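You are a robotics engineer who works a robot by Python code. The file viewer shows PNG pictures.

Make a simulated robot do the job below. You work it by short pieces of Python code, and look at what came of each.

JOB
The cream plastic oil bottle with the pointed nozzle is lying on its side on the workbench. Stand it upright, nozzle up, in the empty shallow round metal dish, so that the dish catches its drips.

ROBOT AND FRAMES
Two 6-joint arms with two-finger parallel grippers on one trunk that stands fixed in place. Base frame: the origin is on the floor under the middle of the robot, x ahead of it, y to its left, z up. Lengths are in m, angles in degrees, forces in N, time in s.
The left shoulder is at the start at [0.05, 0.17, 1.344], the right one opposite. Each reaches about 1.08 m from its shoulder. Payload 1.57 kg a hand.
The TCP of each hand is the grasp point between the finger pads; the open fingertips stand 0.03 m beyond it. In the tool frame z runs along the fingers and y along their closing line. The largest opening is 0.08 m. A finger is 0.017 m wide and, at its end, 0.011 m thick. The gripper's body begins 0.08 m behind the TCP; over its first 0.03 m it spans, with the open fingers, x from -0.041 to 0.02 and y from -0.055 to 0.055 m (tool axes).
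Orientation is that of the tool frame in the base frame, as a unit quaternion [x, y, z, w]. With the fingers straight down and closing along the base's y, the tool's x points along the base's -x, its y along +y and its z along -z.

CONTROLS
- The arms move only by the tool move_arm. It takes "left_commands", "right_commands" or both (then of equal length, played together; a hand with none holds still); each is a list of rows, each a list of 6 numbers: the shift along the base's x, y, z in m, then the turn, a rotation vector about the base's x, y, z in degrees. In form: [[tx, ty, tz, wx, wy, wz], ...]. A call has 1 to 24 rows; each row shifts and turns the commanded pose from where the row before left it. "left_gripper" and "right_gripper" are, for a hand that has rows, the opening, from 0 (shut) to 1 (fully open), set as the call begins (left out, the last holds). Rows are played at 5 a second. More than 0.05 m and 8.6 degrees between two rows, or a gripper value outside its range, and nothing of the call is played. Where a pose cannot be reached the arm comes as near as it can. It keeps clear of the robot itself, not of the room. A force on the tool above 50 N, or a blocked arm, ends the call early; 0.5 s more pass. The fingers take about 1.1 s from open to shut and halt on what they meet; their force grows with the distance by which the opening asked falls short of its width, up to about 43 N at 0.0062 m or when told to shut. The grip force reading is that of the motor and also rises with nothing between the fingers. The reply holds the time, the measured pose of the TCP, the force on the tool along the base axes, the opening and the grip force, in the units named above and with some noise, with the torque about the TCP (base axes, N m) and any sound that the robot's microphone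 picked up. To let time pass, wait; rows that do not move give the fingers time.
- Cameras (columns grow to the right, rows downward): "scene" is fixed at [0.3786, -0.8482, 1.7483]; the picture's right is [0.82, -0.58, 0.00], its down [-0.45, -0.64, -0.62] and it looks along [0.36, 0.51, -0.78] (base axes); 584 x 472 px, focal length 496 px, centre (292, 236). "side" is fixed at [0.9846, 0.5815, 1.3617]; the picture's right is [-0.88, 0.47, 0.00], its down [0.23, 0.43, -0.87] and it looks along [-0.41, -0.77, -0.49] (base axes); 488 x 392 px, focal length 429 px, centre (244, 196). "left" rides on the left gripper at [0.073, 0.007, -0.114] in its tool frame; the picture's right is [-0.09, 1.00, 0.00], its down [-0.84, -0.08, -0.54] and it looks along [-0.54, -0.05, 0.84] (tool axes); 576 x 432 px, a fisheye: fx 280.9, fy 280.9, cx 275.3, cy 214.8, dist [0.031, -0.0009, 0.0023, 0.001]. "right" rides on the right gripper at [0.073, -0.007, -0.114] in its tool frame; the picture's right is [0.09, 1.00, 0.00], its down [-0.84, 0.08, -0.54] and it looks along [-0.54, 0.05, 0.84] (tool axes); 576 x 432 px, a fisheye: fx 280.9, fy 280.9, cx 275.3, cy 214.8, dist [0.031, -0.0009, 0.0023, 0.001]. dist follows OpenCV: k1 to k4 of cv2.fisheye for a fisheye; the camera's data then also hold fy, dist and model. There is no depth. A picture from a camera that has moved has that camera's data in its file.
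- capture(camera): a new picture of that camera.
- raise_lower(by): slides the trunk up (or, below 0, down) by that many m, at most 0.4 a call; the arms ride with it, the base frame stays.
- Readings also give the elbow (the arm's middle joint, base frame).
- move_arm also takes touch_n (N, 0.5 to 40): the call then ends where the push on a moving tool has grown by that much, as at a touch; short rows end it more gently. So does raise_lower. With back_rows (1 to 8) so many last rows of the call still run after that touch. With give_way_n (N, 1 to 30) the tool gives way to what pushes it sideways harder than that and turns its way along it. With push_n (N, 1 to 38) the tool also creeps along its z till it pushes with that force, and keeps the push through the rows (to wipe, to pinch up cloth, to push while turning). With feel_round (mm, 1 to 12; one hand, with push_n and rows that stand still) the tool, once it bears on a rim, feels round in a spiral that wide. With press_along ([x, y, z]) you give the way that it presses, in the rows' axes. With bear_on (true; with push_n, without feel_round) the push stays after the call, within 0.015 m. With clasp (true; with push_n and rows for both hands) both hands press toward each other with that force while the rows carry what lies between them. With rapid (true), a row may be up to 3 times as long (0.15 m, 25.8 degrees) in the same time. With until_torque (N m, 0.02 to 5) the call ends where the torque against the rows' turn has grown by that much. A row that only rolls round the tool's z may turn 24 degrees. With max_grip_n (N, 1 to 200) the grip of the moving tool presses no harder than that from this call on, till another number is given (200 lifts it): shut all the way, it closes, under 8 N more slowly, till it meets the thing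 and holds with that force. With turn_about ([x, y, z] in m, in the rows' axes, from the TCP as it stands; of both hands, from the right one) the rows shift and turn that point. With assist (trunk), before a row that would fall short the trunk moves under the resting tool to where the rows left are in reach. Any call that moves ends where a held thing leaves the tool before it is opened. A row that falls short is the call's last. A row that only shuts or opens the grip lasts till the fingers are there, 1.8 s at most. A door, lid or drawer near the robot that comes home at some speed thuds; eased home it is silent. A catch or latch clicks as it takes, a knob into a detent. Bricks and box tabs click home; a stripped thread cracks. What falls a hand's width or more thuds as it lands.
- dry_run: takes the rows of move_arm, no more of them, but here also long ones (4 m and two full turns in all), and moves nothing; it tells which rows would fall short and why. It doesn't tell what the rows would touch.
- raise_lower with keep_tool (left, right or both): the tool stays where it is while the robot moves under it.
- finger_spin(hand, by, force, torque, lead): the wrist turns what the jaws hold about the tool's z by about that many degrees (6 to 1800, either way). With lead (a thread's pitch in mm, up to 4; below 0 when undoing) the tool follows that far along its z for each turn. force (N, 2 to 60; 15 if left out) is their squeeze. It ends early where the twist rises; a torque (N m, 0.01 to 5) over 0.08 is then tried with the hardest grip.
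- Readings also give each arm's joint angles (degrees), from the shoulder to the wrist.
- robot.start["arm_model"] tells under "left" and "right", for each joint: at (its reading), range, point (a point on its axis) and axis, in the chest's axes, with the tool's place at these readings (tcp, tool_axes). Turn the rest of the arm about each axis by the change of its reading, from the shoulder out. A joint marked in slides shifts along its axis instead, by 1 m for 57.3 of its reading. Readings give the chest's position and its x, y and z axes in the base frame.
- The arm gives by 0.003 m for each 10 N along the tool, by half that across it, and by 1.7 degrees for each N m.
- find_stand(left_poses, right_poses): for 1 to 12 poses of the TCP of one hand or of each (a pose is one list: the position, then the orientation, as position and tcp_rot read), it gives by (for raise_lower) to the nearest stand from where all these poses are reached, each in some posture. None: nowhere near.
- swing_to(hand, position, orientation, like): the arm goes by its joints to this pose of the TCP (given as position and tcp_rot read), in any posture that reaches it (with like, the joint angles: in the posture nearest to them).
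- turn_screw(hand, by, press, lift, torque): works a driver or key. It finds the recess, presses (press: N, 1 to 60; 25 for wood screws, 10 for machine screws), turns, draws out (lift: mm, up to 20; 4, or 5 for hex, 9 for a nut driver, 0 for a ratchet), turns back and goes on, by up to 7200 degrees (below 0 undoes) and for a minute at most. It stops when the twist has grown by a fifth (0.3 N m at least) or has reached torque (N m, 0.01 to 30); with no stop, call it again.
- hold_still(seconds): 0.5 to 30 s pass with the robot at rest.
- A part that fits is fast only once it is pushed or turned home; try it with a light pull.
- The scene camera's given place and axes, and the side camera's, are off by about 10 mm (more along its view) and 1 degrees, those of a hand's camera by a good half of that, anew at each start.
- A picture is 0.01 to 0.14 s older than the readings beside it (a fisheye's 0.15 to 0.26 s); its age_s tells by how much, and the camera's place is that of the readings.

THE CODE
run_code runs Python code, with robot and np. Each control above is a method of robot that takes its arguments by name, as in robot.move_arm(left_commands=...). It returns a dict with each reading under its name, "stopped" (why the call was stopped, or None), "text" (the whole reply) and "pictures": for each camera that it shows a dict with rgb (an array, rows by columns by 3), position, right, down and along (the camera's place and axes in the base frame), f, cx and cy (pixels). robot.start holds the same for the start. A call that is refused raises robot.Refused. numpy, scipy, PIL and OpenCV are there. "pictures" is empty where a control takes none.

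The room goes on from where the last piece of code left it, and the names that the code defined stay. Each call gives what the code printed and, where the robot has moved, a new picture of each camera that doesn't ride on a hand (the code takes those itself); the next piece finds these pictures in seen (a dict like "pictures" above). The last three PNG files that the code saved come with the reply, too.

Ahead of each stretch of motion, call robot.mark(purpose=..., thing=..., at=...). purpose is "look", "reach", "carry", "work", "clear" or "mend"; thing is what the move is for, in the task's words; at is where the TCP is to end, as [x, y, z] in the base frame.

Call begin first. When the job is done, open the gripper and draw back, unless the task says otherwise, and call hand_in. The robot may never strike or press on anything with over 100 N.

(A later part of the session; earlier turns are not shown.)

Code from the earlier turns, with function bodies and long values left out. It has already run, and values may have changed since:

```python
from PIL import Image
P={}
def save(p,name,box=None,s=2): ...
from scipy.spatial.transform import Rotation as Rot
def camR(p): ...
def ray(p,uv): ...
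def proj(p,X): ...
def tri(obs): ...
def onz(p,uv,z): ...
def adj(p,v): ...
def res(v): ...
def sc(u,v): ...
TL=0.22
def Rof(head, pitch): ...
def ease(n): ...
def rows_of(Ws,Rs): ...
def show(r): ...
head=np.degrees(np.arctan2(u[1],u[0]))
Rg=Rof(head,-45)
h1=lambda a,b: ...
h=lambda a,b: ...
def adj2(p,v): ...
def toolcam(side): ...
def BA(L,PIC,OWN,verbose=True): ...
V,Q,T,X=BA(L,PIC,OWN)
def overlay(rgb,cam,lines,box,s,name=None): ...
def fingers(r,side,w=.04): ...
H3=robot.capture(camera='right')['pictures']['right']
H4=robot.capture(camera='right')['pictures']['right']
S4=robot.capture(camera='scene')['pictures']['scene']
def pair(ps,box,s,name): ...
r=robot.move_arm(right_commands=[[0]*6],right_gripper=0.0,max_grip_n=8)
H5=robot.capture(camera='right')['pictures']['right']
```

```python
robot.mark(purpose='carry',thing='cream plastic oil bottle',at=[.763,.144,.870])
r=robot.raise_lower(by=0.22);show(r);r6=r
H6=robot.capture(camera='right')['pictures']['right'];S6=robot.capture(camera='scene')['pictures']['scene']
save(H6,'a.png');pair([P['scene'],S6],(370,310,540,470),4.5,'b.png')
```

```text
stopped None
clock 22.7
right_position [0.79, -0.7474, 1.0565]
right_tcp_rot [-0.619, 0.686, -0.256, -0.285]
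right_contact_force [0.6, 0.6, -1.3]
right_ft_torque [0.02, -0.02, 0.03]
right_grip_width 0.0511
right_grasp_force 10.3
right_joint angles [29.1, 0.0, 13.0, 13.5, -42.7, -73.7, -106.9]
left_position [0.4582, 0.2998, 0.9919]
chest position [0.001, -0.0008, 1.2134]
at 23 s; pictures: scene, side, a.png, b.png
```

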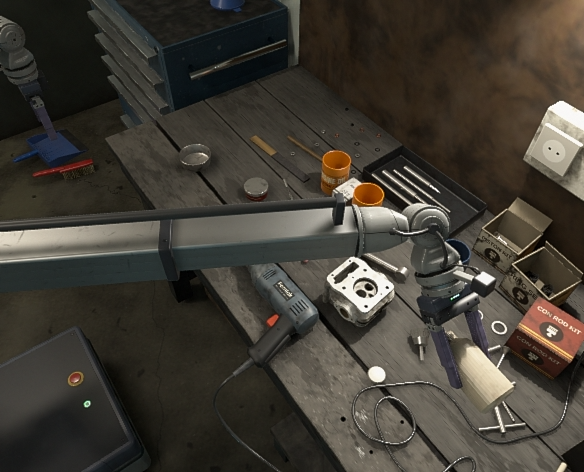

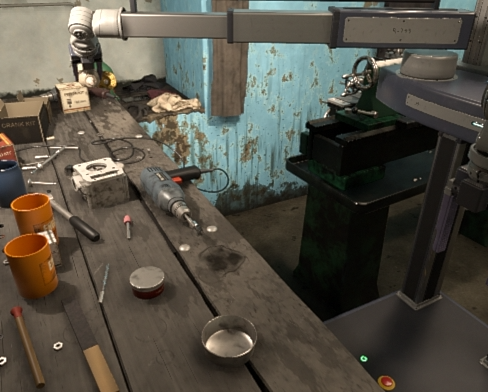

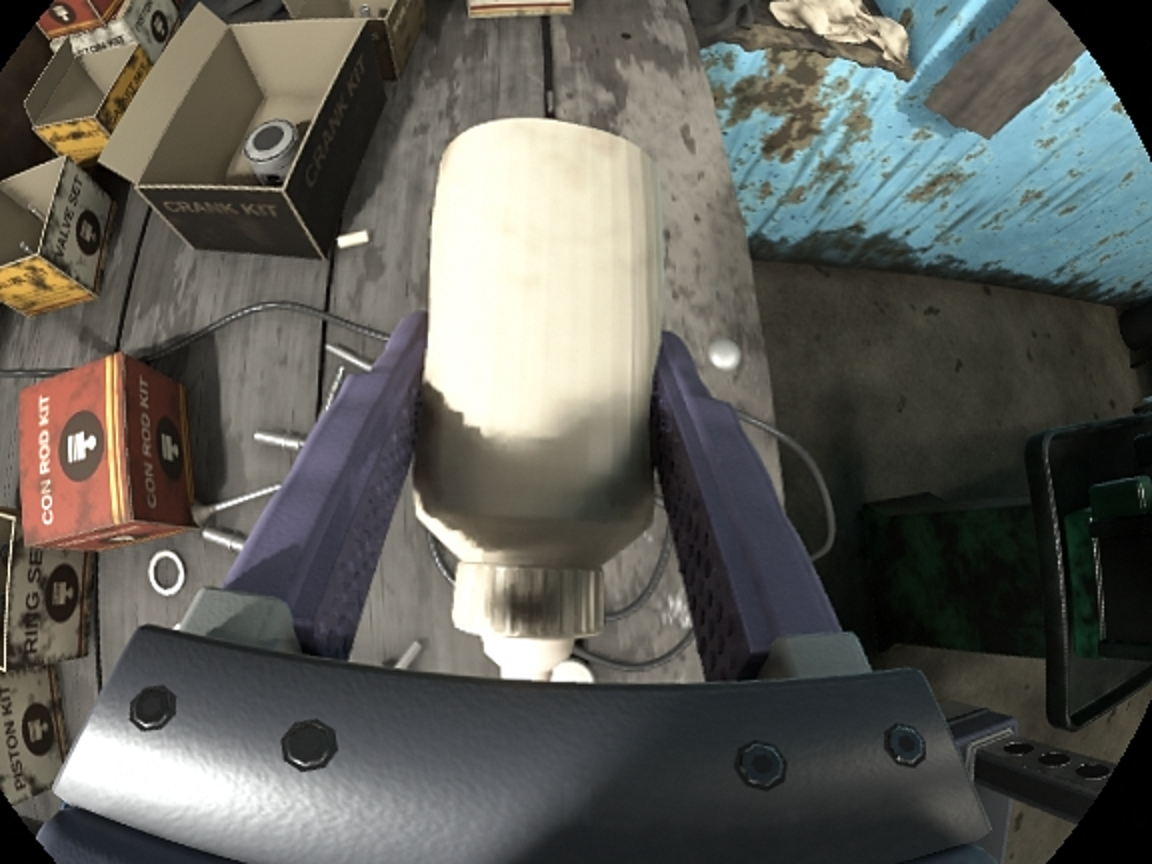

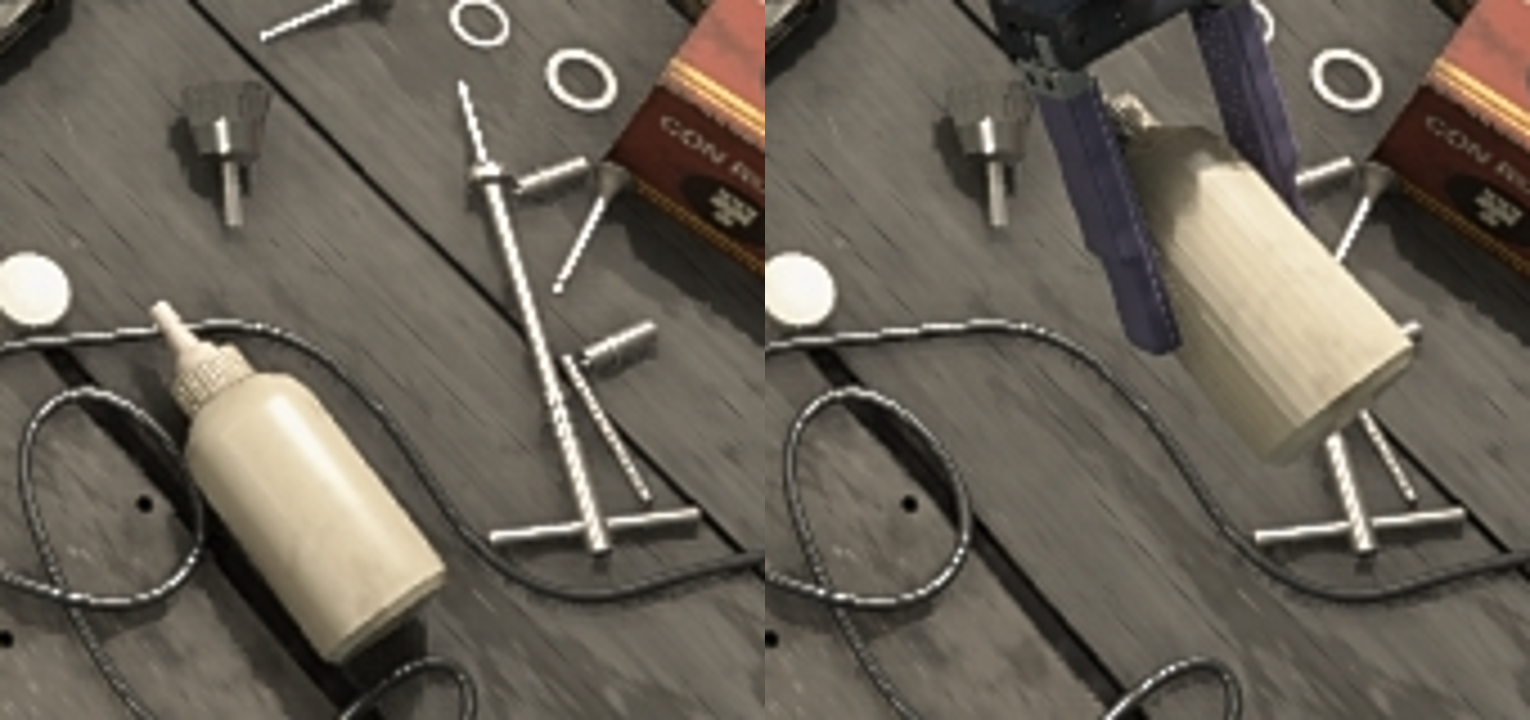

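```python
hp=23.8;Rp=Rof(hp,45);ed=np.array([np.cos(np.radians(hp)),np.sin(np.radians(hp)),0])
Pp=X['dish']-.009*ed;Wp=Pp-TL*Rp[:,2]
Wa=np.array([.7898,-.7465,1.0565])-TL*Rg[:,2];Wb=np.r_[Wp[:2],Wa[2]]
v=np.minimum(1,np.minimum(np.arange(24)+.5,23.5-np.arange(24))/4.);e=np.r_[0,np.cumsum(v)]/v.sum()
rr=rows_of([Wa+(Wb-Wa)*t for t in e],[Rof(head+(hp-head)*t,-45+90*t) for t in e])
print(max(np.linalg.norm(x[:3]) for x in rr),max(np.linalg.norm(x[3:]) for x in rr))
d=robot.dry_run(right_commands=rr)['text'];print(d)
if 'every row' in d and max(np.linalg.norm(x[:3]) for x in rr)<.05:
    r=robot.move_arm(right_commands=rr);show(r);r7=r
    H7=robot.capture(camera='right')['pictures']['right'];HL7=robot.capture(camera='left')['pictures']['left']
    S7=robot.capture(camera='scene')['pictures']['scene'];D7=robot.capture(camera='side')['pictures']['side']
    save(H7,'a.png');save(D7,'b.png',(150,100,330,380),4);save(S7,'c.png',(110,10,250,190),6)
```

```text
0.05150703216388461 5.415688672428544
right hand would fall short: row 11, 12, 13, 20, 21 (row 11: the arm can't take that pose from this posture; short by 0.025 m and 3.0 degrees; another posture of the arm reaches the last pose; with assist the robot looks for a place from which the rows are in reach)
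at 23 s; pictures: scene, side
```

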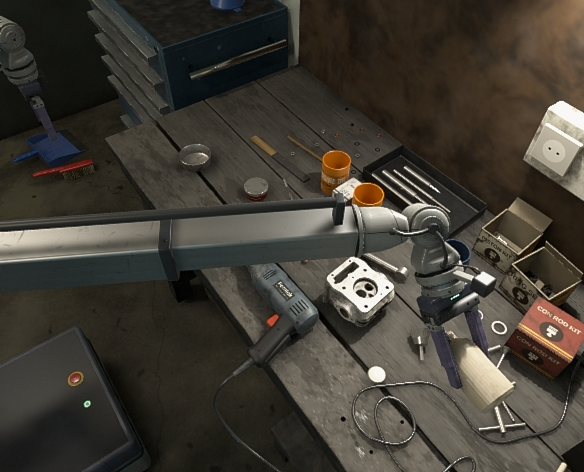

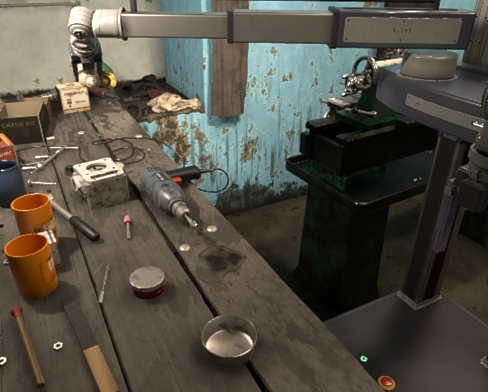

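```python
def carry(dz=0,ramp=3.,n=24):
    tt=np.linspace(0,1,400)
    T_=np.array([Wa+(Wb-Wa)*t+TL*Rof(head+(hp-head)*t,-45+90*t)[:,2] for t in tt])
    sl=np.r_[0,np.cumsum(np.linalg.norm(np.diff(T_,axis=0),axis=1))];sl/=sl[-1]
    v=np.minimum(1,np.minimum(np.arange(n)+.5,n-.5-np.arange(n))/ramp);e=np.interp(np.r_[0,np.cumsum(v)]/v.sum(),sl,tt)
    rr=rows_of([Wa+(Wb-Wa)*t for t in e],[Rof(head+(hp-head)*t,-45+90*t) for t in e])
    rr[0][2]+=dz
    return rr
for dz in[-.003,-.002,-.001,-.0005,0,.0005,.001,.002,.003]:
    rr=carry(dz,4.);print(dz,round(max(np.linalg.norm(x[:3]) for x in rr),4),robot.dry_run(right_commands=rr)['text'][:190])
```

```text
-0.003 0.0458 right hand would fall short: row 3, 13, 16, 18, 19, 20, 21, 22, 24 (row 3: the arm is stretched; short by 0.01 m and 1.0 degrees; no clear posture reaches the last pose from here; with assis
-0.002 0.0458 right hand would fall short: row 5, 12, 14, 16, 17, 18, 19, 20, 21, 22, 23 (row 5: the arm can't take that pose from this posture; short by 0.013 m and 1.0 degrees; another posture of the ar
-0.001 0.0458 every row is in reach
-0.0005 0.0458 right hand would fall short: row 16 (row 16: the arm can't take that pose from this posture; short by 0.012 m and 1.0 degrees; another posture of the arm reaches the last pose; with assist t
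0 0.0458 right hand would fall short: row 16, 21 (row 16: the arm can't take that pose from this posture; short by 0.035 m and 4.0 degrees; another posture of the arm reaches the last pose; with assi
0.0005 0.0458 right hand would fall short: row 14, 17, 19, 21, 23 (row 14: the arm can't take that pose from this posture; short by 0.022 m and 3.0 degrees; another posture of the arm reaches the last pos
0.001 0.0458 right hand would fall short: row 14, 16, 18, 20, 21, 23 (row 14: the arm can't take that pose from this posture; short by 0.033 m and 4.0 degrees; another posture of the arm reaches the last
0.002 0.0458 right hand would fall short: row 13, 15, 16, 17, 18, 19, 20, 21, 22, 23 (row 13: the arm can't take that pose from this posture; short by 0.046 m and 5.0 degrees; no clear posture reaches th
0.003 0.0458 right hand would fall short: row 2, 10, 13, 14, 16, 17, 18, 19, 20, 21, 22, 23 (row 2: joint 3 at its end (1 is at the shoulder); short by 0.017 m and 2.0 degrees; no clear posture reaches t
at 23 s; pictures: scene, side
```

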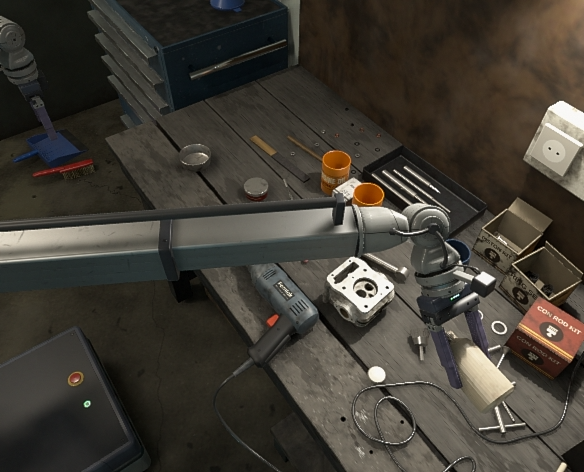

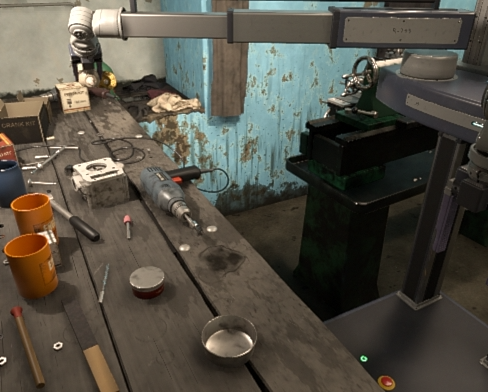

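```python
def carry2(a,b):
    rr=carry(a,4.)
    for x in rr: x[2]+=(b-a)/24
    return rr
for a in[-.001,-.0005,0,.0005]:
    print(a,[(b,'every row' in robot.dry_run(right_commands=carry2(a,b))['text']) for b in[-.002,-.0016,-.0013,-.001,-.0007]])
```

```text
-0.001 [(-0.002, True), (-0.0016, True), (-0.0013, True), (-0.001, True), (-0.0007, True)]
-0.0005 [(-0.002, True), (-0.0016, True), (-0.0013, True), (-0.001, True), (-0.0007, False)]
0 [(-0.002, True), (-0.0016, True), (-0.0013, True), (-0.001, True), (-0.0007, False)]
0.0005 [(-0.002, True), (-0.0016, True), (-0.0013, False), (-0.001, False), (-0.0007, False)]
at 23 s; pictures: scene, side
```

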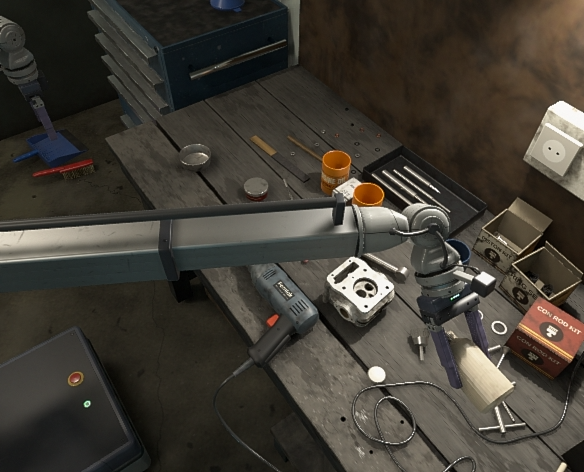

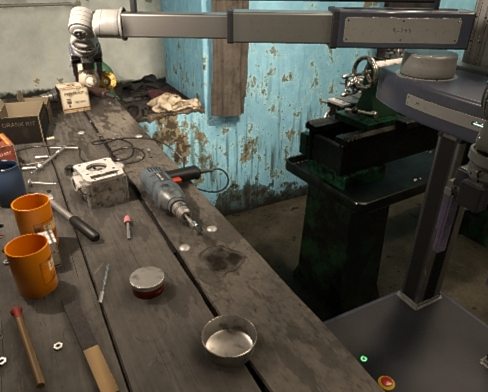

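```python
r=robot.move_arm(right_commands=carry2(-.0005,-.0016));show(r);r7=r
print(Pp,Rot.from_matrix(Rp).as_quat())
H7=robot.capture(camera='right')['pictures']['right'];HL7=robot.capture(camera='left')['pictures']['left']
S7=robot.capture(camera='scene')['pictures']['scene'];D7=robot.capture(camera='side')['pictures']['side']
save(H7,'a.png');save(D7,'b.png',(150,80,330,380),4);save(S7,'c.png',(110,10,250,190),6)
```

```text
stopped None
clock 26.3
right_position [0.7147, -0.3241, 0.9944]
right_tcp_rot [-0.487, 0.871, -0.03, -0.052]
right_contact_force [0.1, 0.1, -0.4]
right_ft_torque [-0.02, 0.03, 0.02]
right_grip_width 0.0511
right_grasp_force 10.0
right_joint angles [11.0, 0.0, 8.1, 8.5, -6.4, -92.3, -69.5]
left_position [0.4575, 0.3003, 0.9943]
chest position [0.001, 0.0004, 1.2127]
[0.7641 0.1445 0.8265] [-0.1905  0.904   0.0789  0.3745]
at 26 s; pictures: scene, side, a.png, b.png, c.png
```

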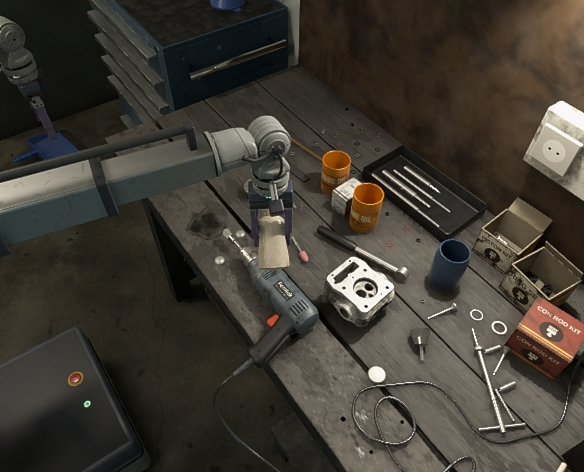

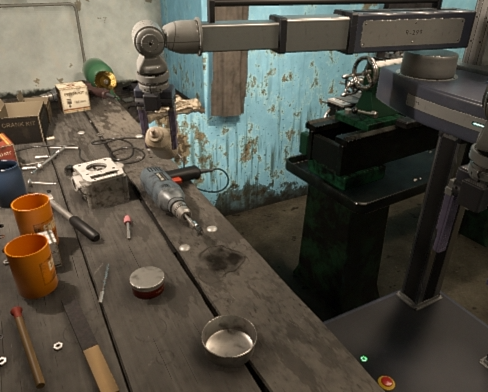

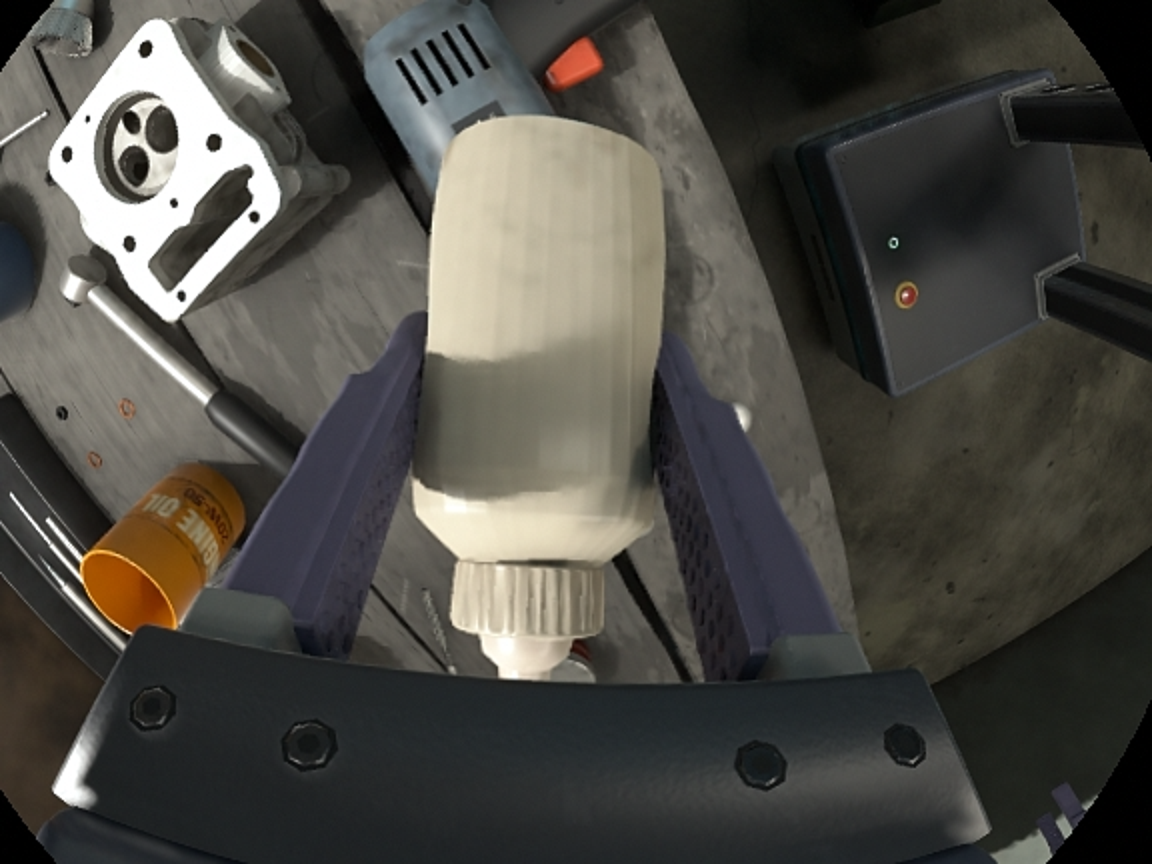

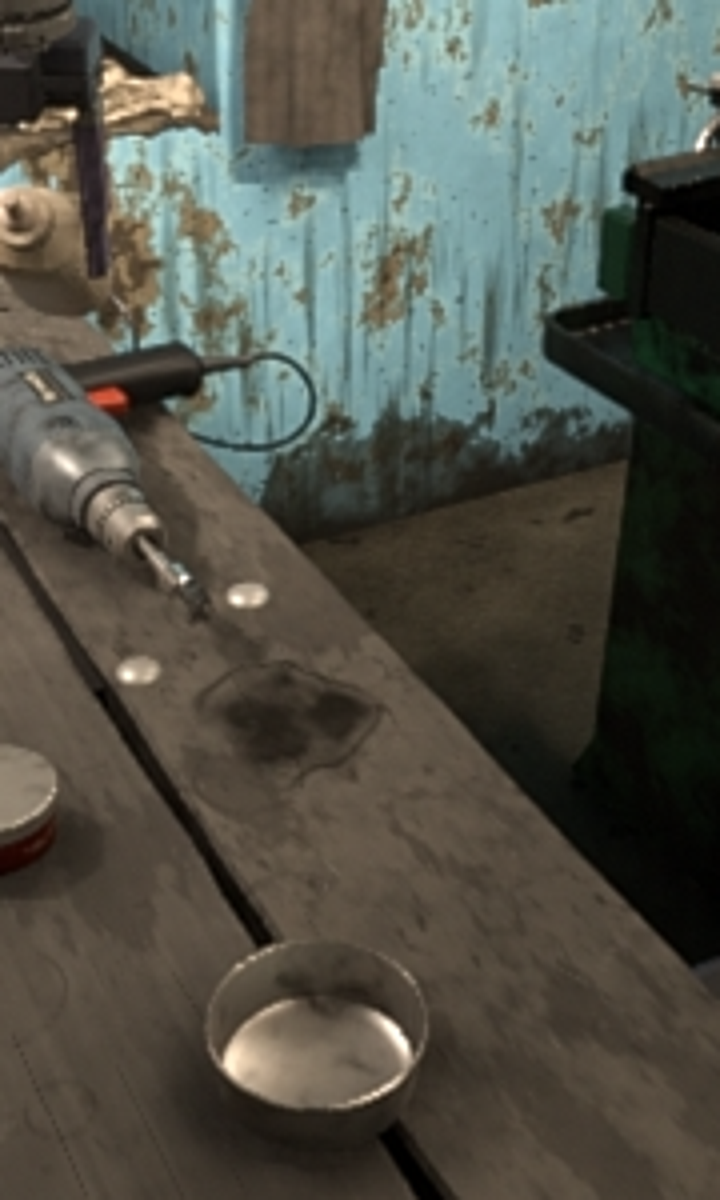

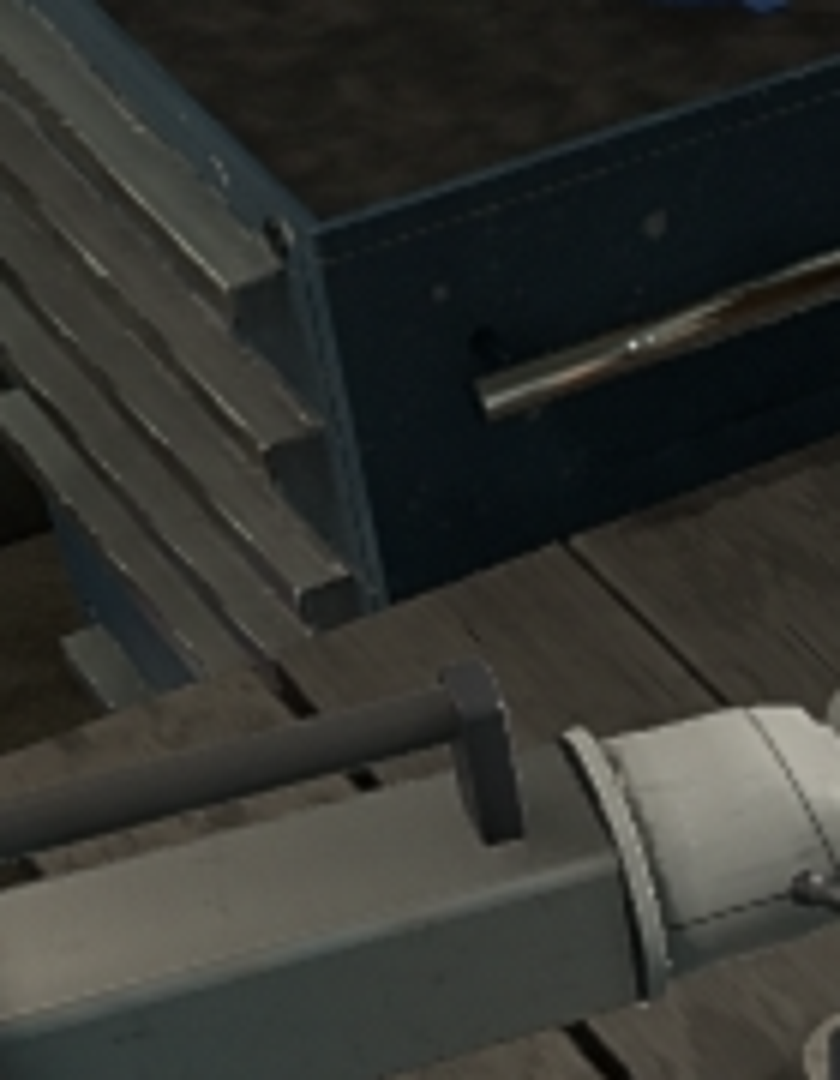

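```python
print(r7['text'])
```

```text
clock: 26.3
left_position: [0.4575, 0.3003, 0.9943]
left_tcp_rot: [0.001, 1.0, 0.001, 0.0]
left_contact_force: [-1.0, -0.6, -0.4]
left_ft_torque: [-0.01, -0.01, -0.01]
left_grip_width: 0.0798
left_grasp_force: 0.0
left_joint angles: [17.7, 0.0, 0.4, 1.3, 0.0, -90.0, -17.8]
left_elbow: [0.3634, 0.2706, 1.2156]
right_position: [0.7147, -0.3241, 0.9944]
right_tcp_rot: [-0.487, 0.871, -0.03, -0.052]
right_contact_force: [0.1, 0.1, -0.4]
right_ft_torque: [-0.02, 0.03, 0.02]
right_grip_width: 0.0511
right_grasp_force: 10.0
right_joint angles: [11.0, 0.0, 8.1, 8.5, -6.4, -92.3, -69.5]
right_elbow: [0.6293, -0.2819, 1.2126]
right hand out of reach, approached as far as the arm can: row 12 (row 12: the arm can't take that pose from this posture; short by 0.024 m and 2.0 degrees)
right joints allow a turn about the tool's z of: [240.0, -100.0]
trunk travel left (down, up): [-0.718, 0.252]
chest position: [0.001, 0.0004, 1.2127]
chest axes: [[1.0, 0.0, -0.0005], [0.0, 1.0, 0.0001], [0.0005, -0.0001, 1.0]]
at 26 s; pictures: none, as the robot has not moved
```

```python
from scipy.spatial.transform import Slerp
def plan(r,Pxy,Rend,n,a=0,b=0,ramp=3.):
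    Ra=Rot.from_quat(r['right_tcp_rot']).as_matrix();Wa=np.array(r['right_position'])-TL*Ra[:,2]
    Wb=np.r_[(np.r_[Pxy[:2],0]-TL*Rend[:,2])[:2],Wa[2]]
    v=np.minimum(1,np.minimum(np.arange(n)+.5,n-.5-np.arange(n))/ramp);e=np.clip(np.r_[0,np.cumsum(v)]/v.sum(),0,1)
    sl=Slerp([0,1],Rot.from_matrix([Ra,Rend]))
    rr=rows_of([Wa+(Wb-Wa)*t for t in e],list(sl(e).as_matrix()))
    rr[0][2]+=a
    for x in rr: x[2]+=(b-a)/n
    return rr
bs=np.arange(-.003,.0021,.0005);print(bs)
for a in np.arange(-.0015,.0016,.0005):
    print(round(a,4),''.join('O' if 'every row' in robot.dry_run(right_commands=plan(r7,Pp,Rp,20,float(a),float(b)))['text'] else '.' for b in bs))
```

```text
[-0.003  -0.0025 -0.002  -0.0015 -0.001  -0.0005  0.      0.0005  0.001
  0.0015  0.002 ]
-0.0015 OOOOOOO....
-0.001 OOOOOOO....
-0.0005 OOOOOOOO...
0.0 OOOOOOO....
0.0005 OOOOOOO....
0.001 OOOOOOO....
0.0015 OOOOOO.....
at 26 s; pictures: scene, side
```

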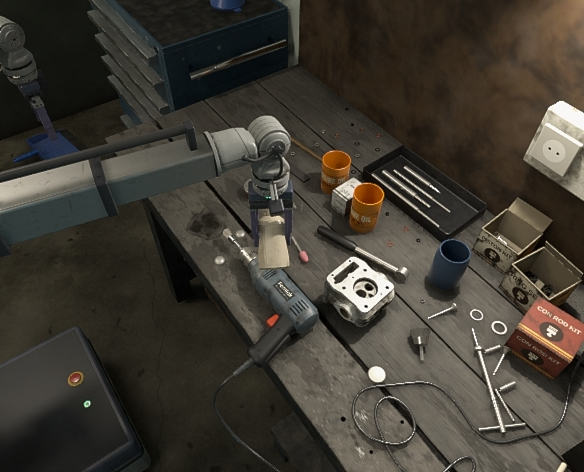

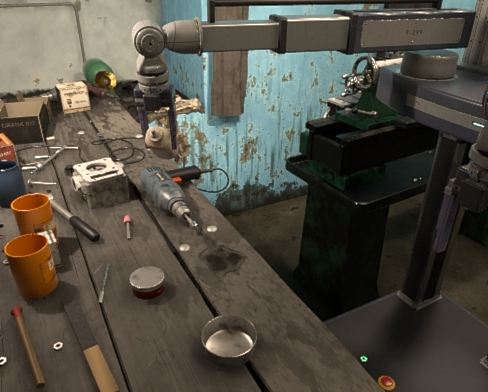

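```python
r=robot.move_arm(right_commands=plan(r7,Pp,Rp,20,-.0003,-.0018));show(r);r8=r;print([l for l in r['text'].split('\n') if 'reach' in l])
print(Pp,Rot.from_matrix(Rp).as_quat())
H8=robot.capture(camera='right')['pictures']['right'];HL8=robot.capture(camera='left')['pictures']['left']
S8=robot.capture(camera='scene')['pictures']['scene'];D8=robot.capture(camera='side')['pictures']['side']
save(H8,'a.png');save(D8,'b.png',(150,80,330,380),4);save(S8,'c.png',(110,10,250,190),6)
```

```text
stopped None
clock 30.8
right_position [0.7634, 0.1435, 1.0583]
right_tcp_rot [-0.19, 0.904, 0.081, 0.375]
right_contact_force [0.2, 0.6, -2.0]
right_ft_torque [-0.01, 0.0, 0.03]
right_grip_width 0.0511
right_grasp_force 10.1
right_joint angles [-23.6, 0.0, 6.2, 6.6, 0.6, -44.9, -0.4]
left_position [0.4599, 0.3006, 0.9927]
chest position [0.0011, 0.0008, 1.2133]
[]
[0.7641 0.1445 0.8265] [-0.1905  0.904   0.0789  0.3745]
at 31 s; pictures: scene, side, a.png, b.png, c.png
```

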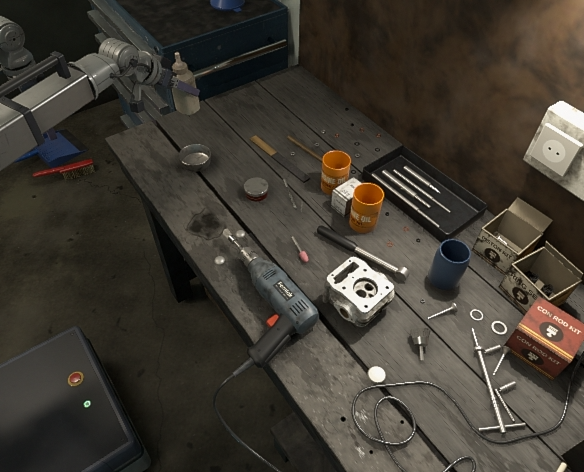

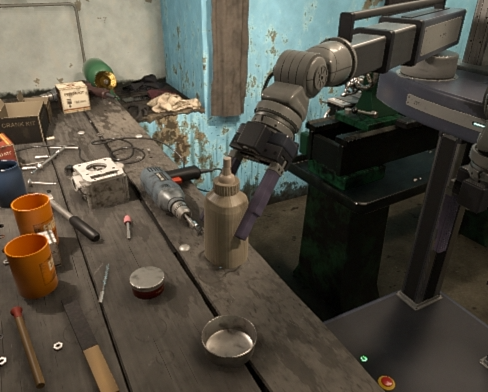

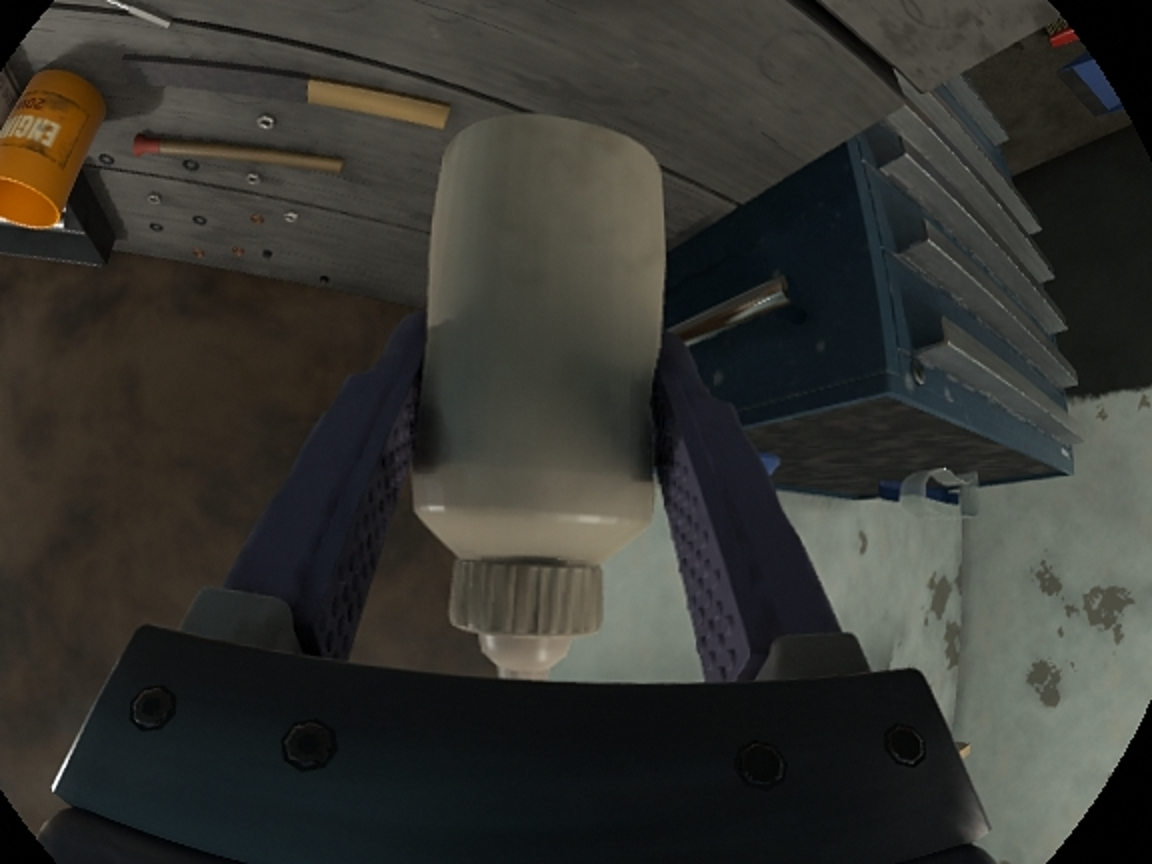

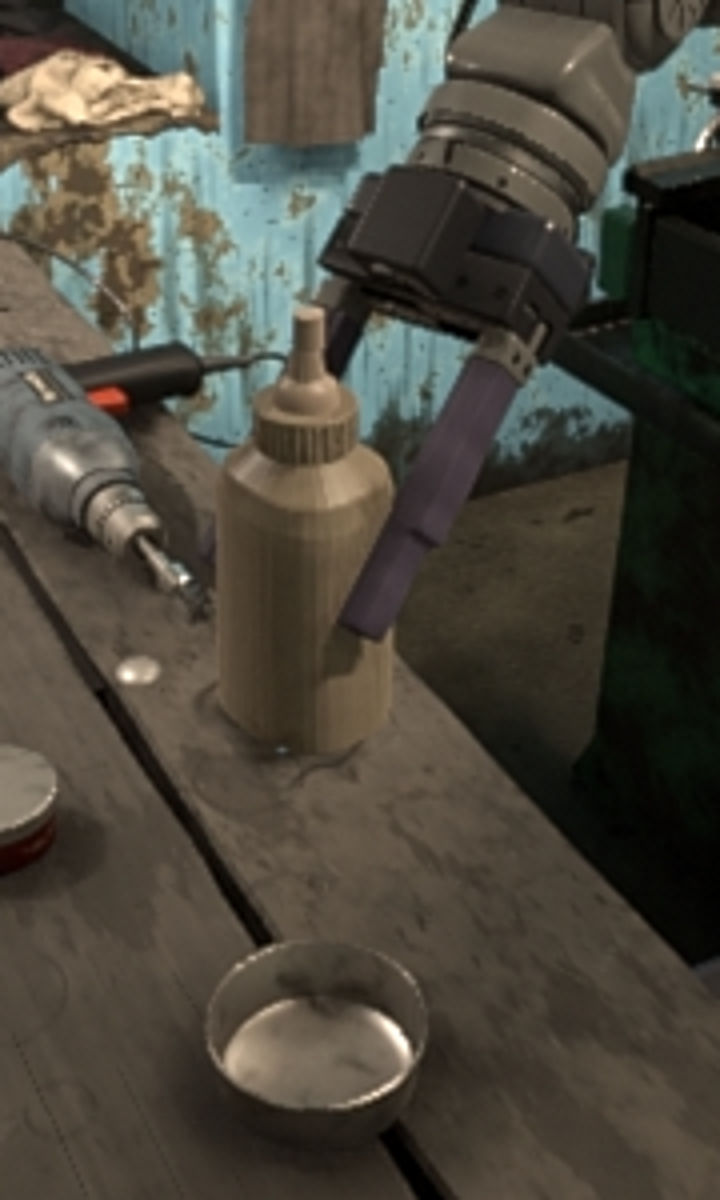

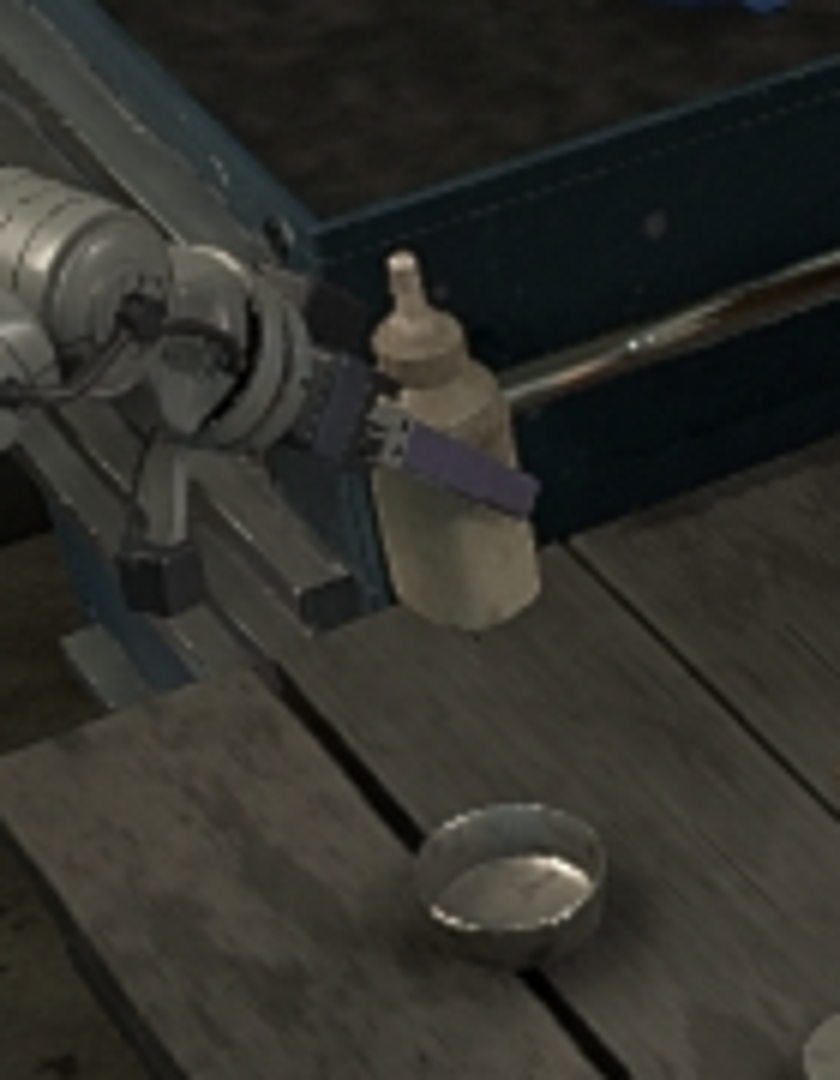

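```python
print('tip',tri([(Q['side'],np.array([150+309/4,80+313/4])),(Q['scene'],np.array([110+402/6,10+260/6]))]))
r=robot.raise_lower(by=-0.138);show(r);r9=r
H9=robot.capture(camera='right')['pictures']['right'];HL9=robot.capture(camera='left')['pictures']['left']
S9=robot.capture(camera='scene')['pictures']['scene'];D9=robot.capture(camera='side')['pictures']['side']
def circ(c,rad): return [np.array(c)+rad*np.array([np.cos(t),np.sin(t),0]) for t in np.linspace(0,2*np.pi,60)]
dc=X['dish'];lines=[circ(dc,.0455),[[dc[0],dc[1],z] for z in np.linspace(.8,1.01,20)],circ([dc[0],dc[1],.851],.031)]
overlay(H9['rgb'],adj2(H9,V[18:24]),lines,(150,0,400,360),3,'a.png');overlay(D9['rgb'],Q['side'],lines,(175,205,295,380),6,'b.png');overlay(S9['rgb'],Q['scene'],lines,(150,85,235,180),11,'c.png');
```

```text
tip (array([0.7733, 0.1468, 1.1363]), [array([-0.6,  0. ]), array([-0.3,  0. ])])
stopped None
clock 33.0
right_position [0.7646, 0.1435, 0.9193]
right_tcp_rot [-0.191, 0.903, 0.08, 0.376]
right_contact_force [-0.2, 0.0, -1.2]
right_ft_torque [0.01, 0.01, 0.01]
right_grip_width 0.0511
right_grasp_force 9.8
right_joint angles [-23.6, 0.0, 6.2, 6.6, 0.4, -44.8, -0.4]
left_position [0.4577, 0.3011, 0.8537]
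chest position [0.0001, 0.0022, 1.0733]
at 33 s; pictures: scene, side, a.png, b.png, c.png
```

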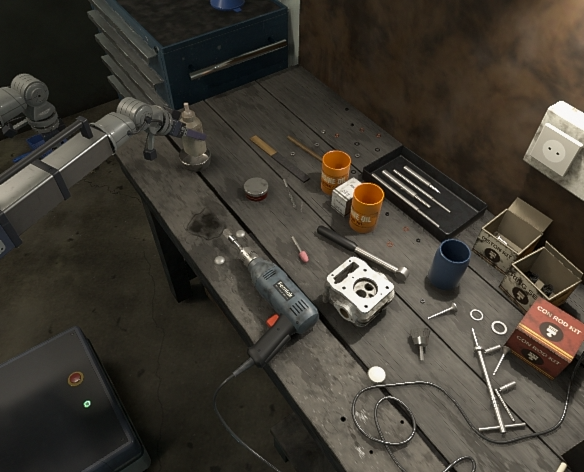

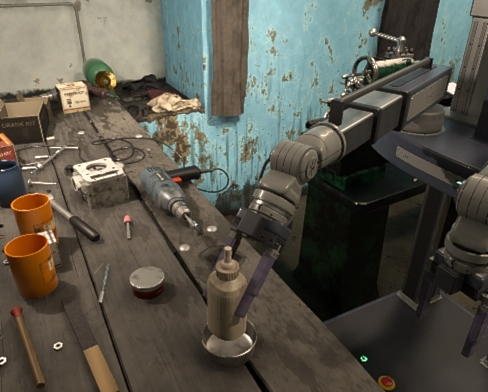

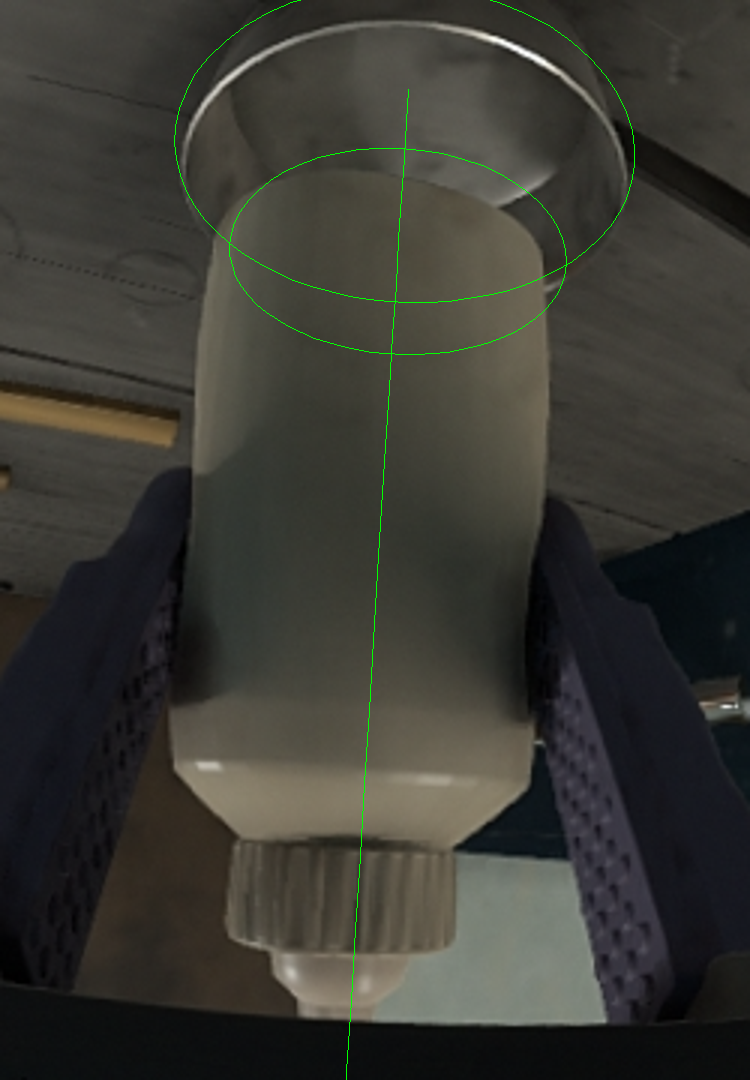

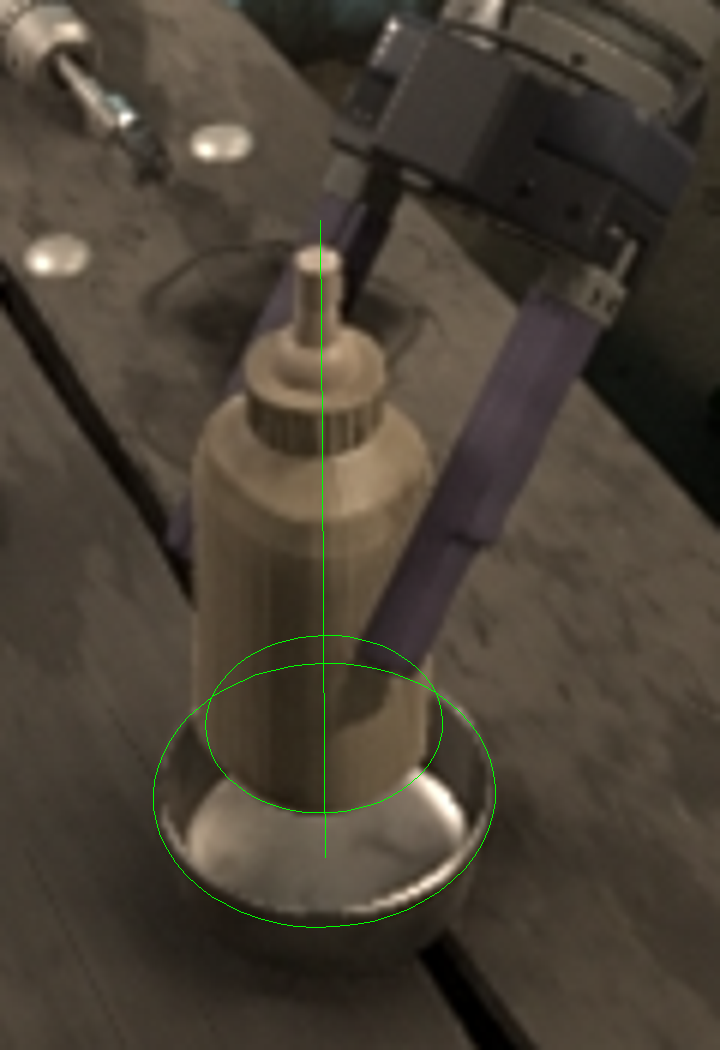

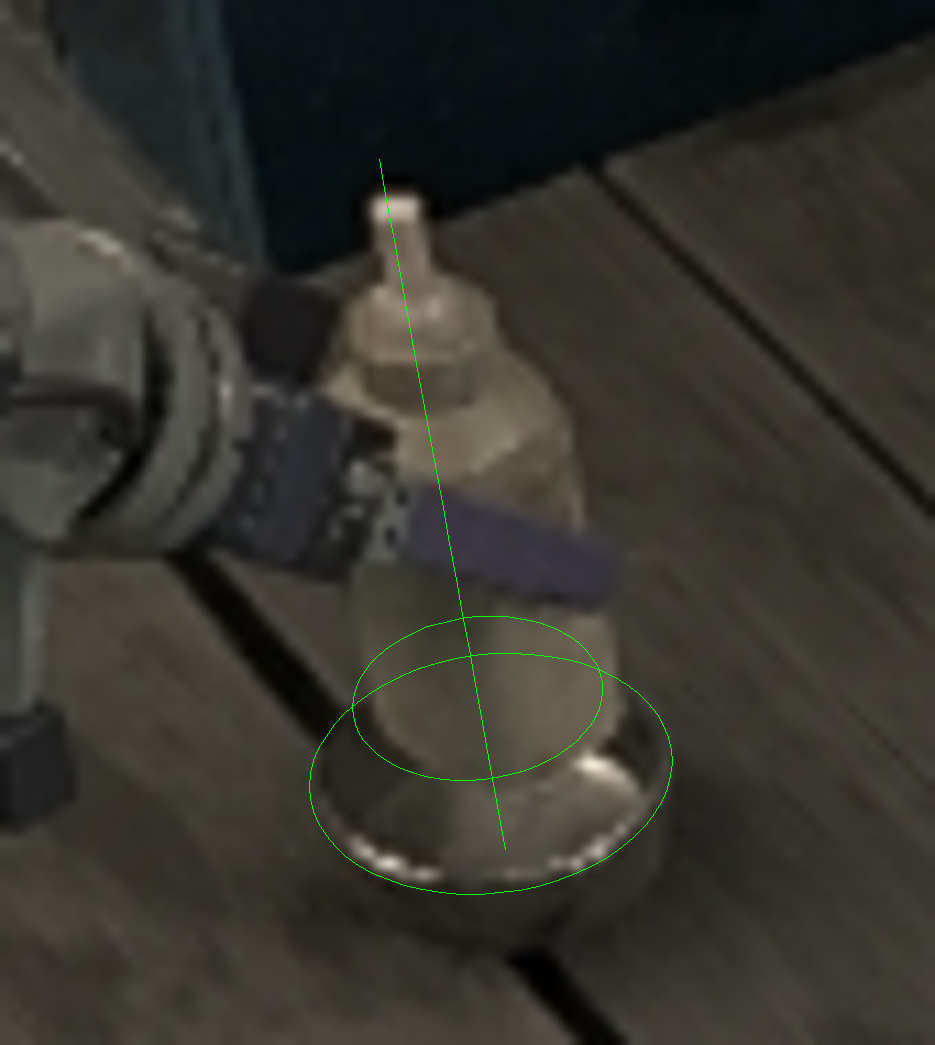

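```python
robot.mark(purpose='carry',thing='cream plastic oil bottle',at=[.7617,.146,.871])
r=robot.move_arm(right_commands=[[-.0025,.0026,0,0,0,0]]);show(r)
r=robot.raise_lower(by=-0.050,touch_n=2.5);show(r);r10=r;print(r['text'][-500:])
H10=robot.capture(camera='right')['pictures']['right']
S10=robot.capture(camera='scene')['pictures']['scene'];D10=robot.capture(camera='side')['pictures']['side']
pair([H9,H10],(150,0,400,360),3,'a.png');overlay(D10['rgb'],Q['side'],lines[1:2],(175,205,295,380),6,'b.png');overlay(S10['rgb'],Q['scene'],lines[1:2],(150,85,235,180),11,'c.png');
```

```text
stopped None
clock 33.8
right_position [0.7601, 0.147, 0.9189]
right_tcp_rot [-0.191, 0.903, 0.08, 0.376]
right_contact_force [0.9, 0.1, -1.7]
right_ft_torque [0.01, 0.04, 0.01]
right_grip_width 0.0511
right_grasp_force 9.9
right_joint angles [-24.0, 0.0, 6.2, 6.5, 0.0, -44.8, 0.2]
left_position [0.4578, 0.3013, 0.8536]
chest position [0.0001, 0.0022, 1.0732]
stopped the force on the tool changed by as much as was asked; the commanded pose is now the measured one
clock 37.2
right_position [0.7612, 0.146, 0.8758]
right_tcp_rot [-0.19, 0.903, 0.08, 0.377]
right_contact_force [-0.4, -0.4, 0.9]
right_ft_torque [0.03, -0.01, 0.03]
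right_grip_width 0.0514
right_grasp_force 10.0
right_joint angles [-24.0, 0.0, 6.2, 6.5, 0.0, -44.7, 0.2]
left_position [0.4576, 0.3017, 0.8104]
chest position [-0.0011, 0.0006, 1.0315]
377]
right_contact_force: [-0.4, -0.4, 0.9]
right_ft_torque: [0.03, -0.01, 0.03]
right_grip_width: 0.0514
right_grasp_force: 10.0
right_joint angles: [-24.0, 0.0, 6.2, 6.5, 0.0, -44.7, 0.2]
right_elbow: [0.5276, 0.0428, 1.0326]
trunk travel left (down, up): [-0.536, 0.434]
chest position: [-0.0011, 0.0006, 1.0315]
chest axes: [[1.0, 0.0, -0.0002], [0.0, 1.0, -0.0005], [0.0002, 0.0005, 1.0]]
stopped: the force on the tool changed by as much as was asked; the commanded pose is now the measured one
at 37 s; pictures: scene, side, a.png, b.png, c.png
```

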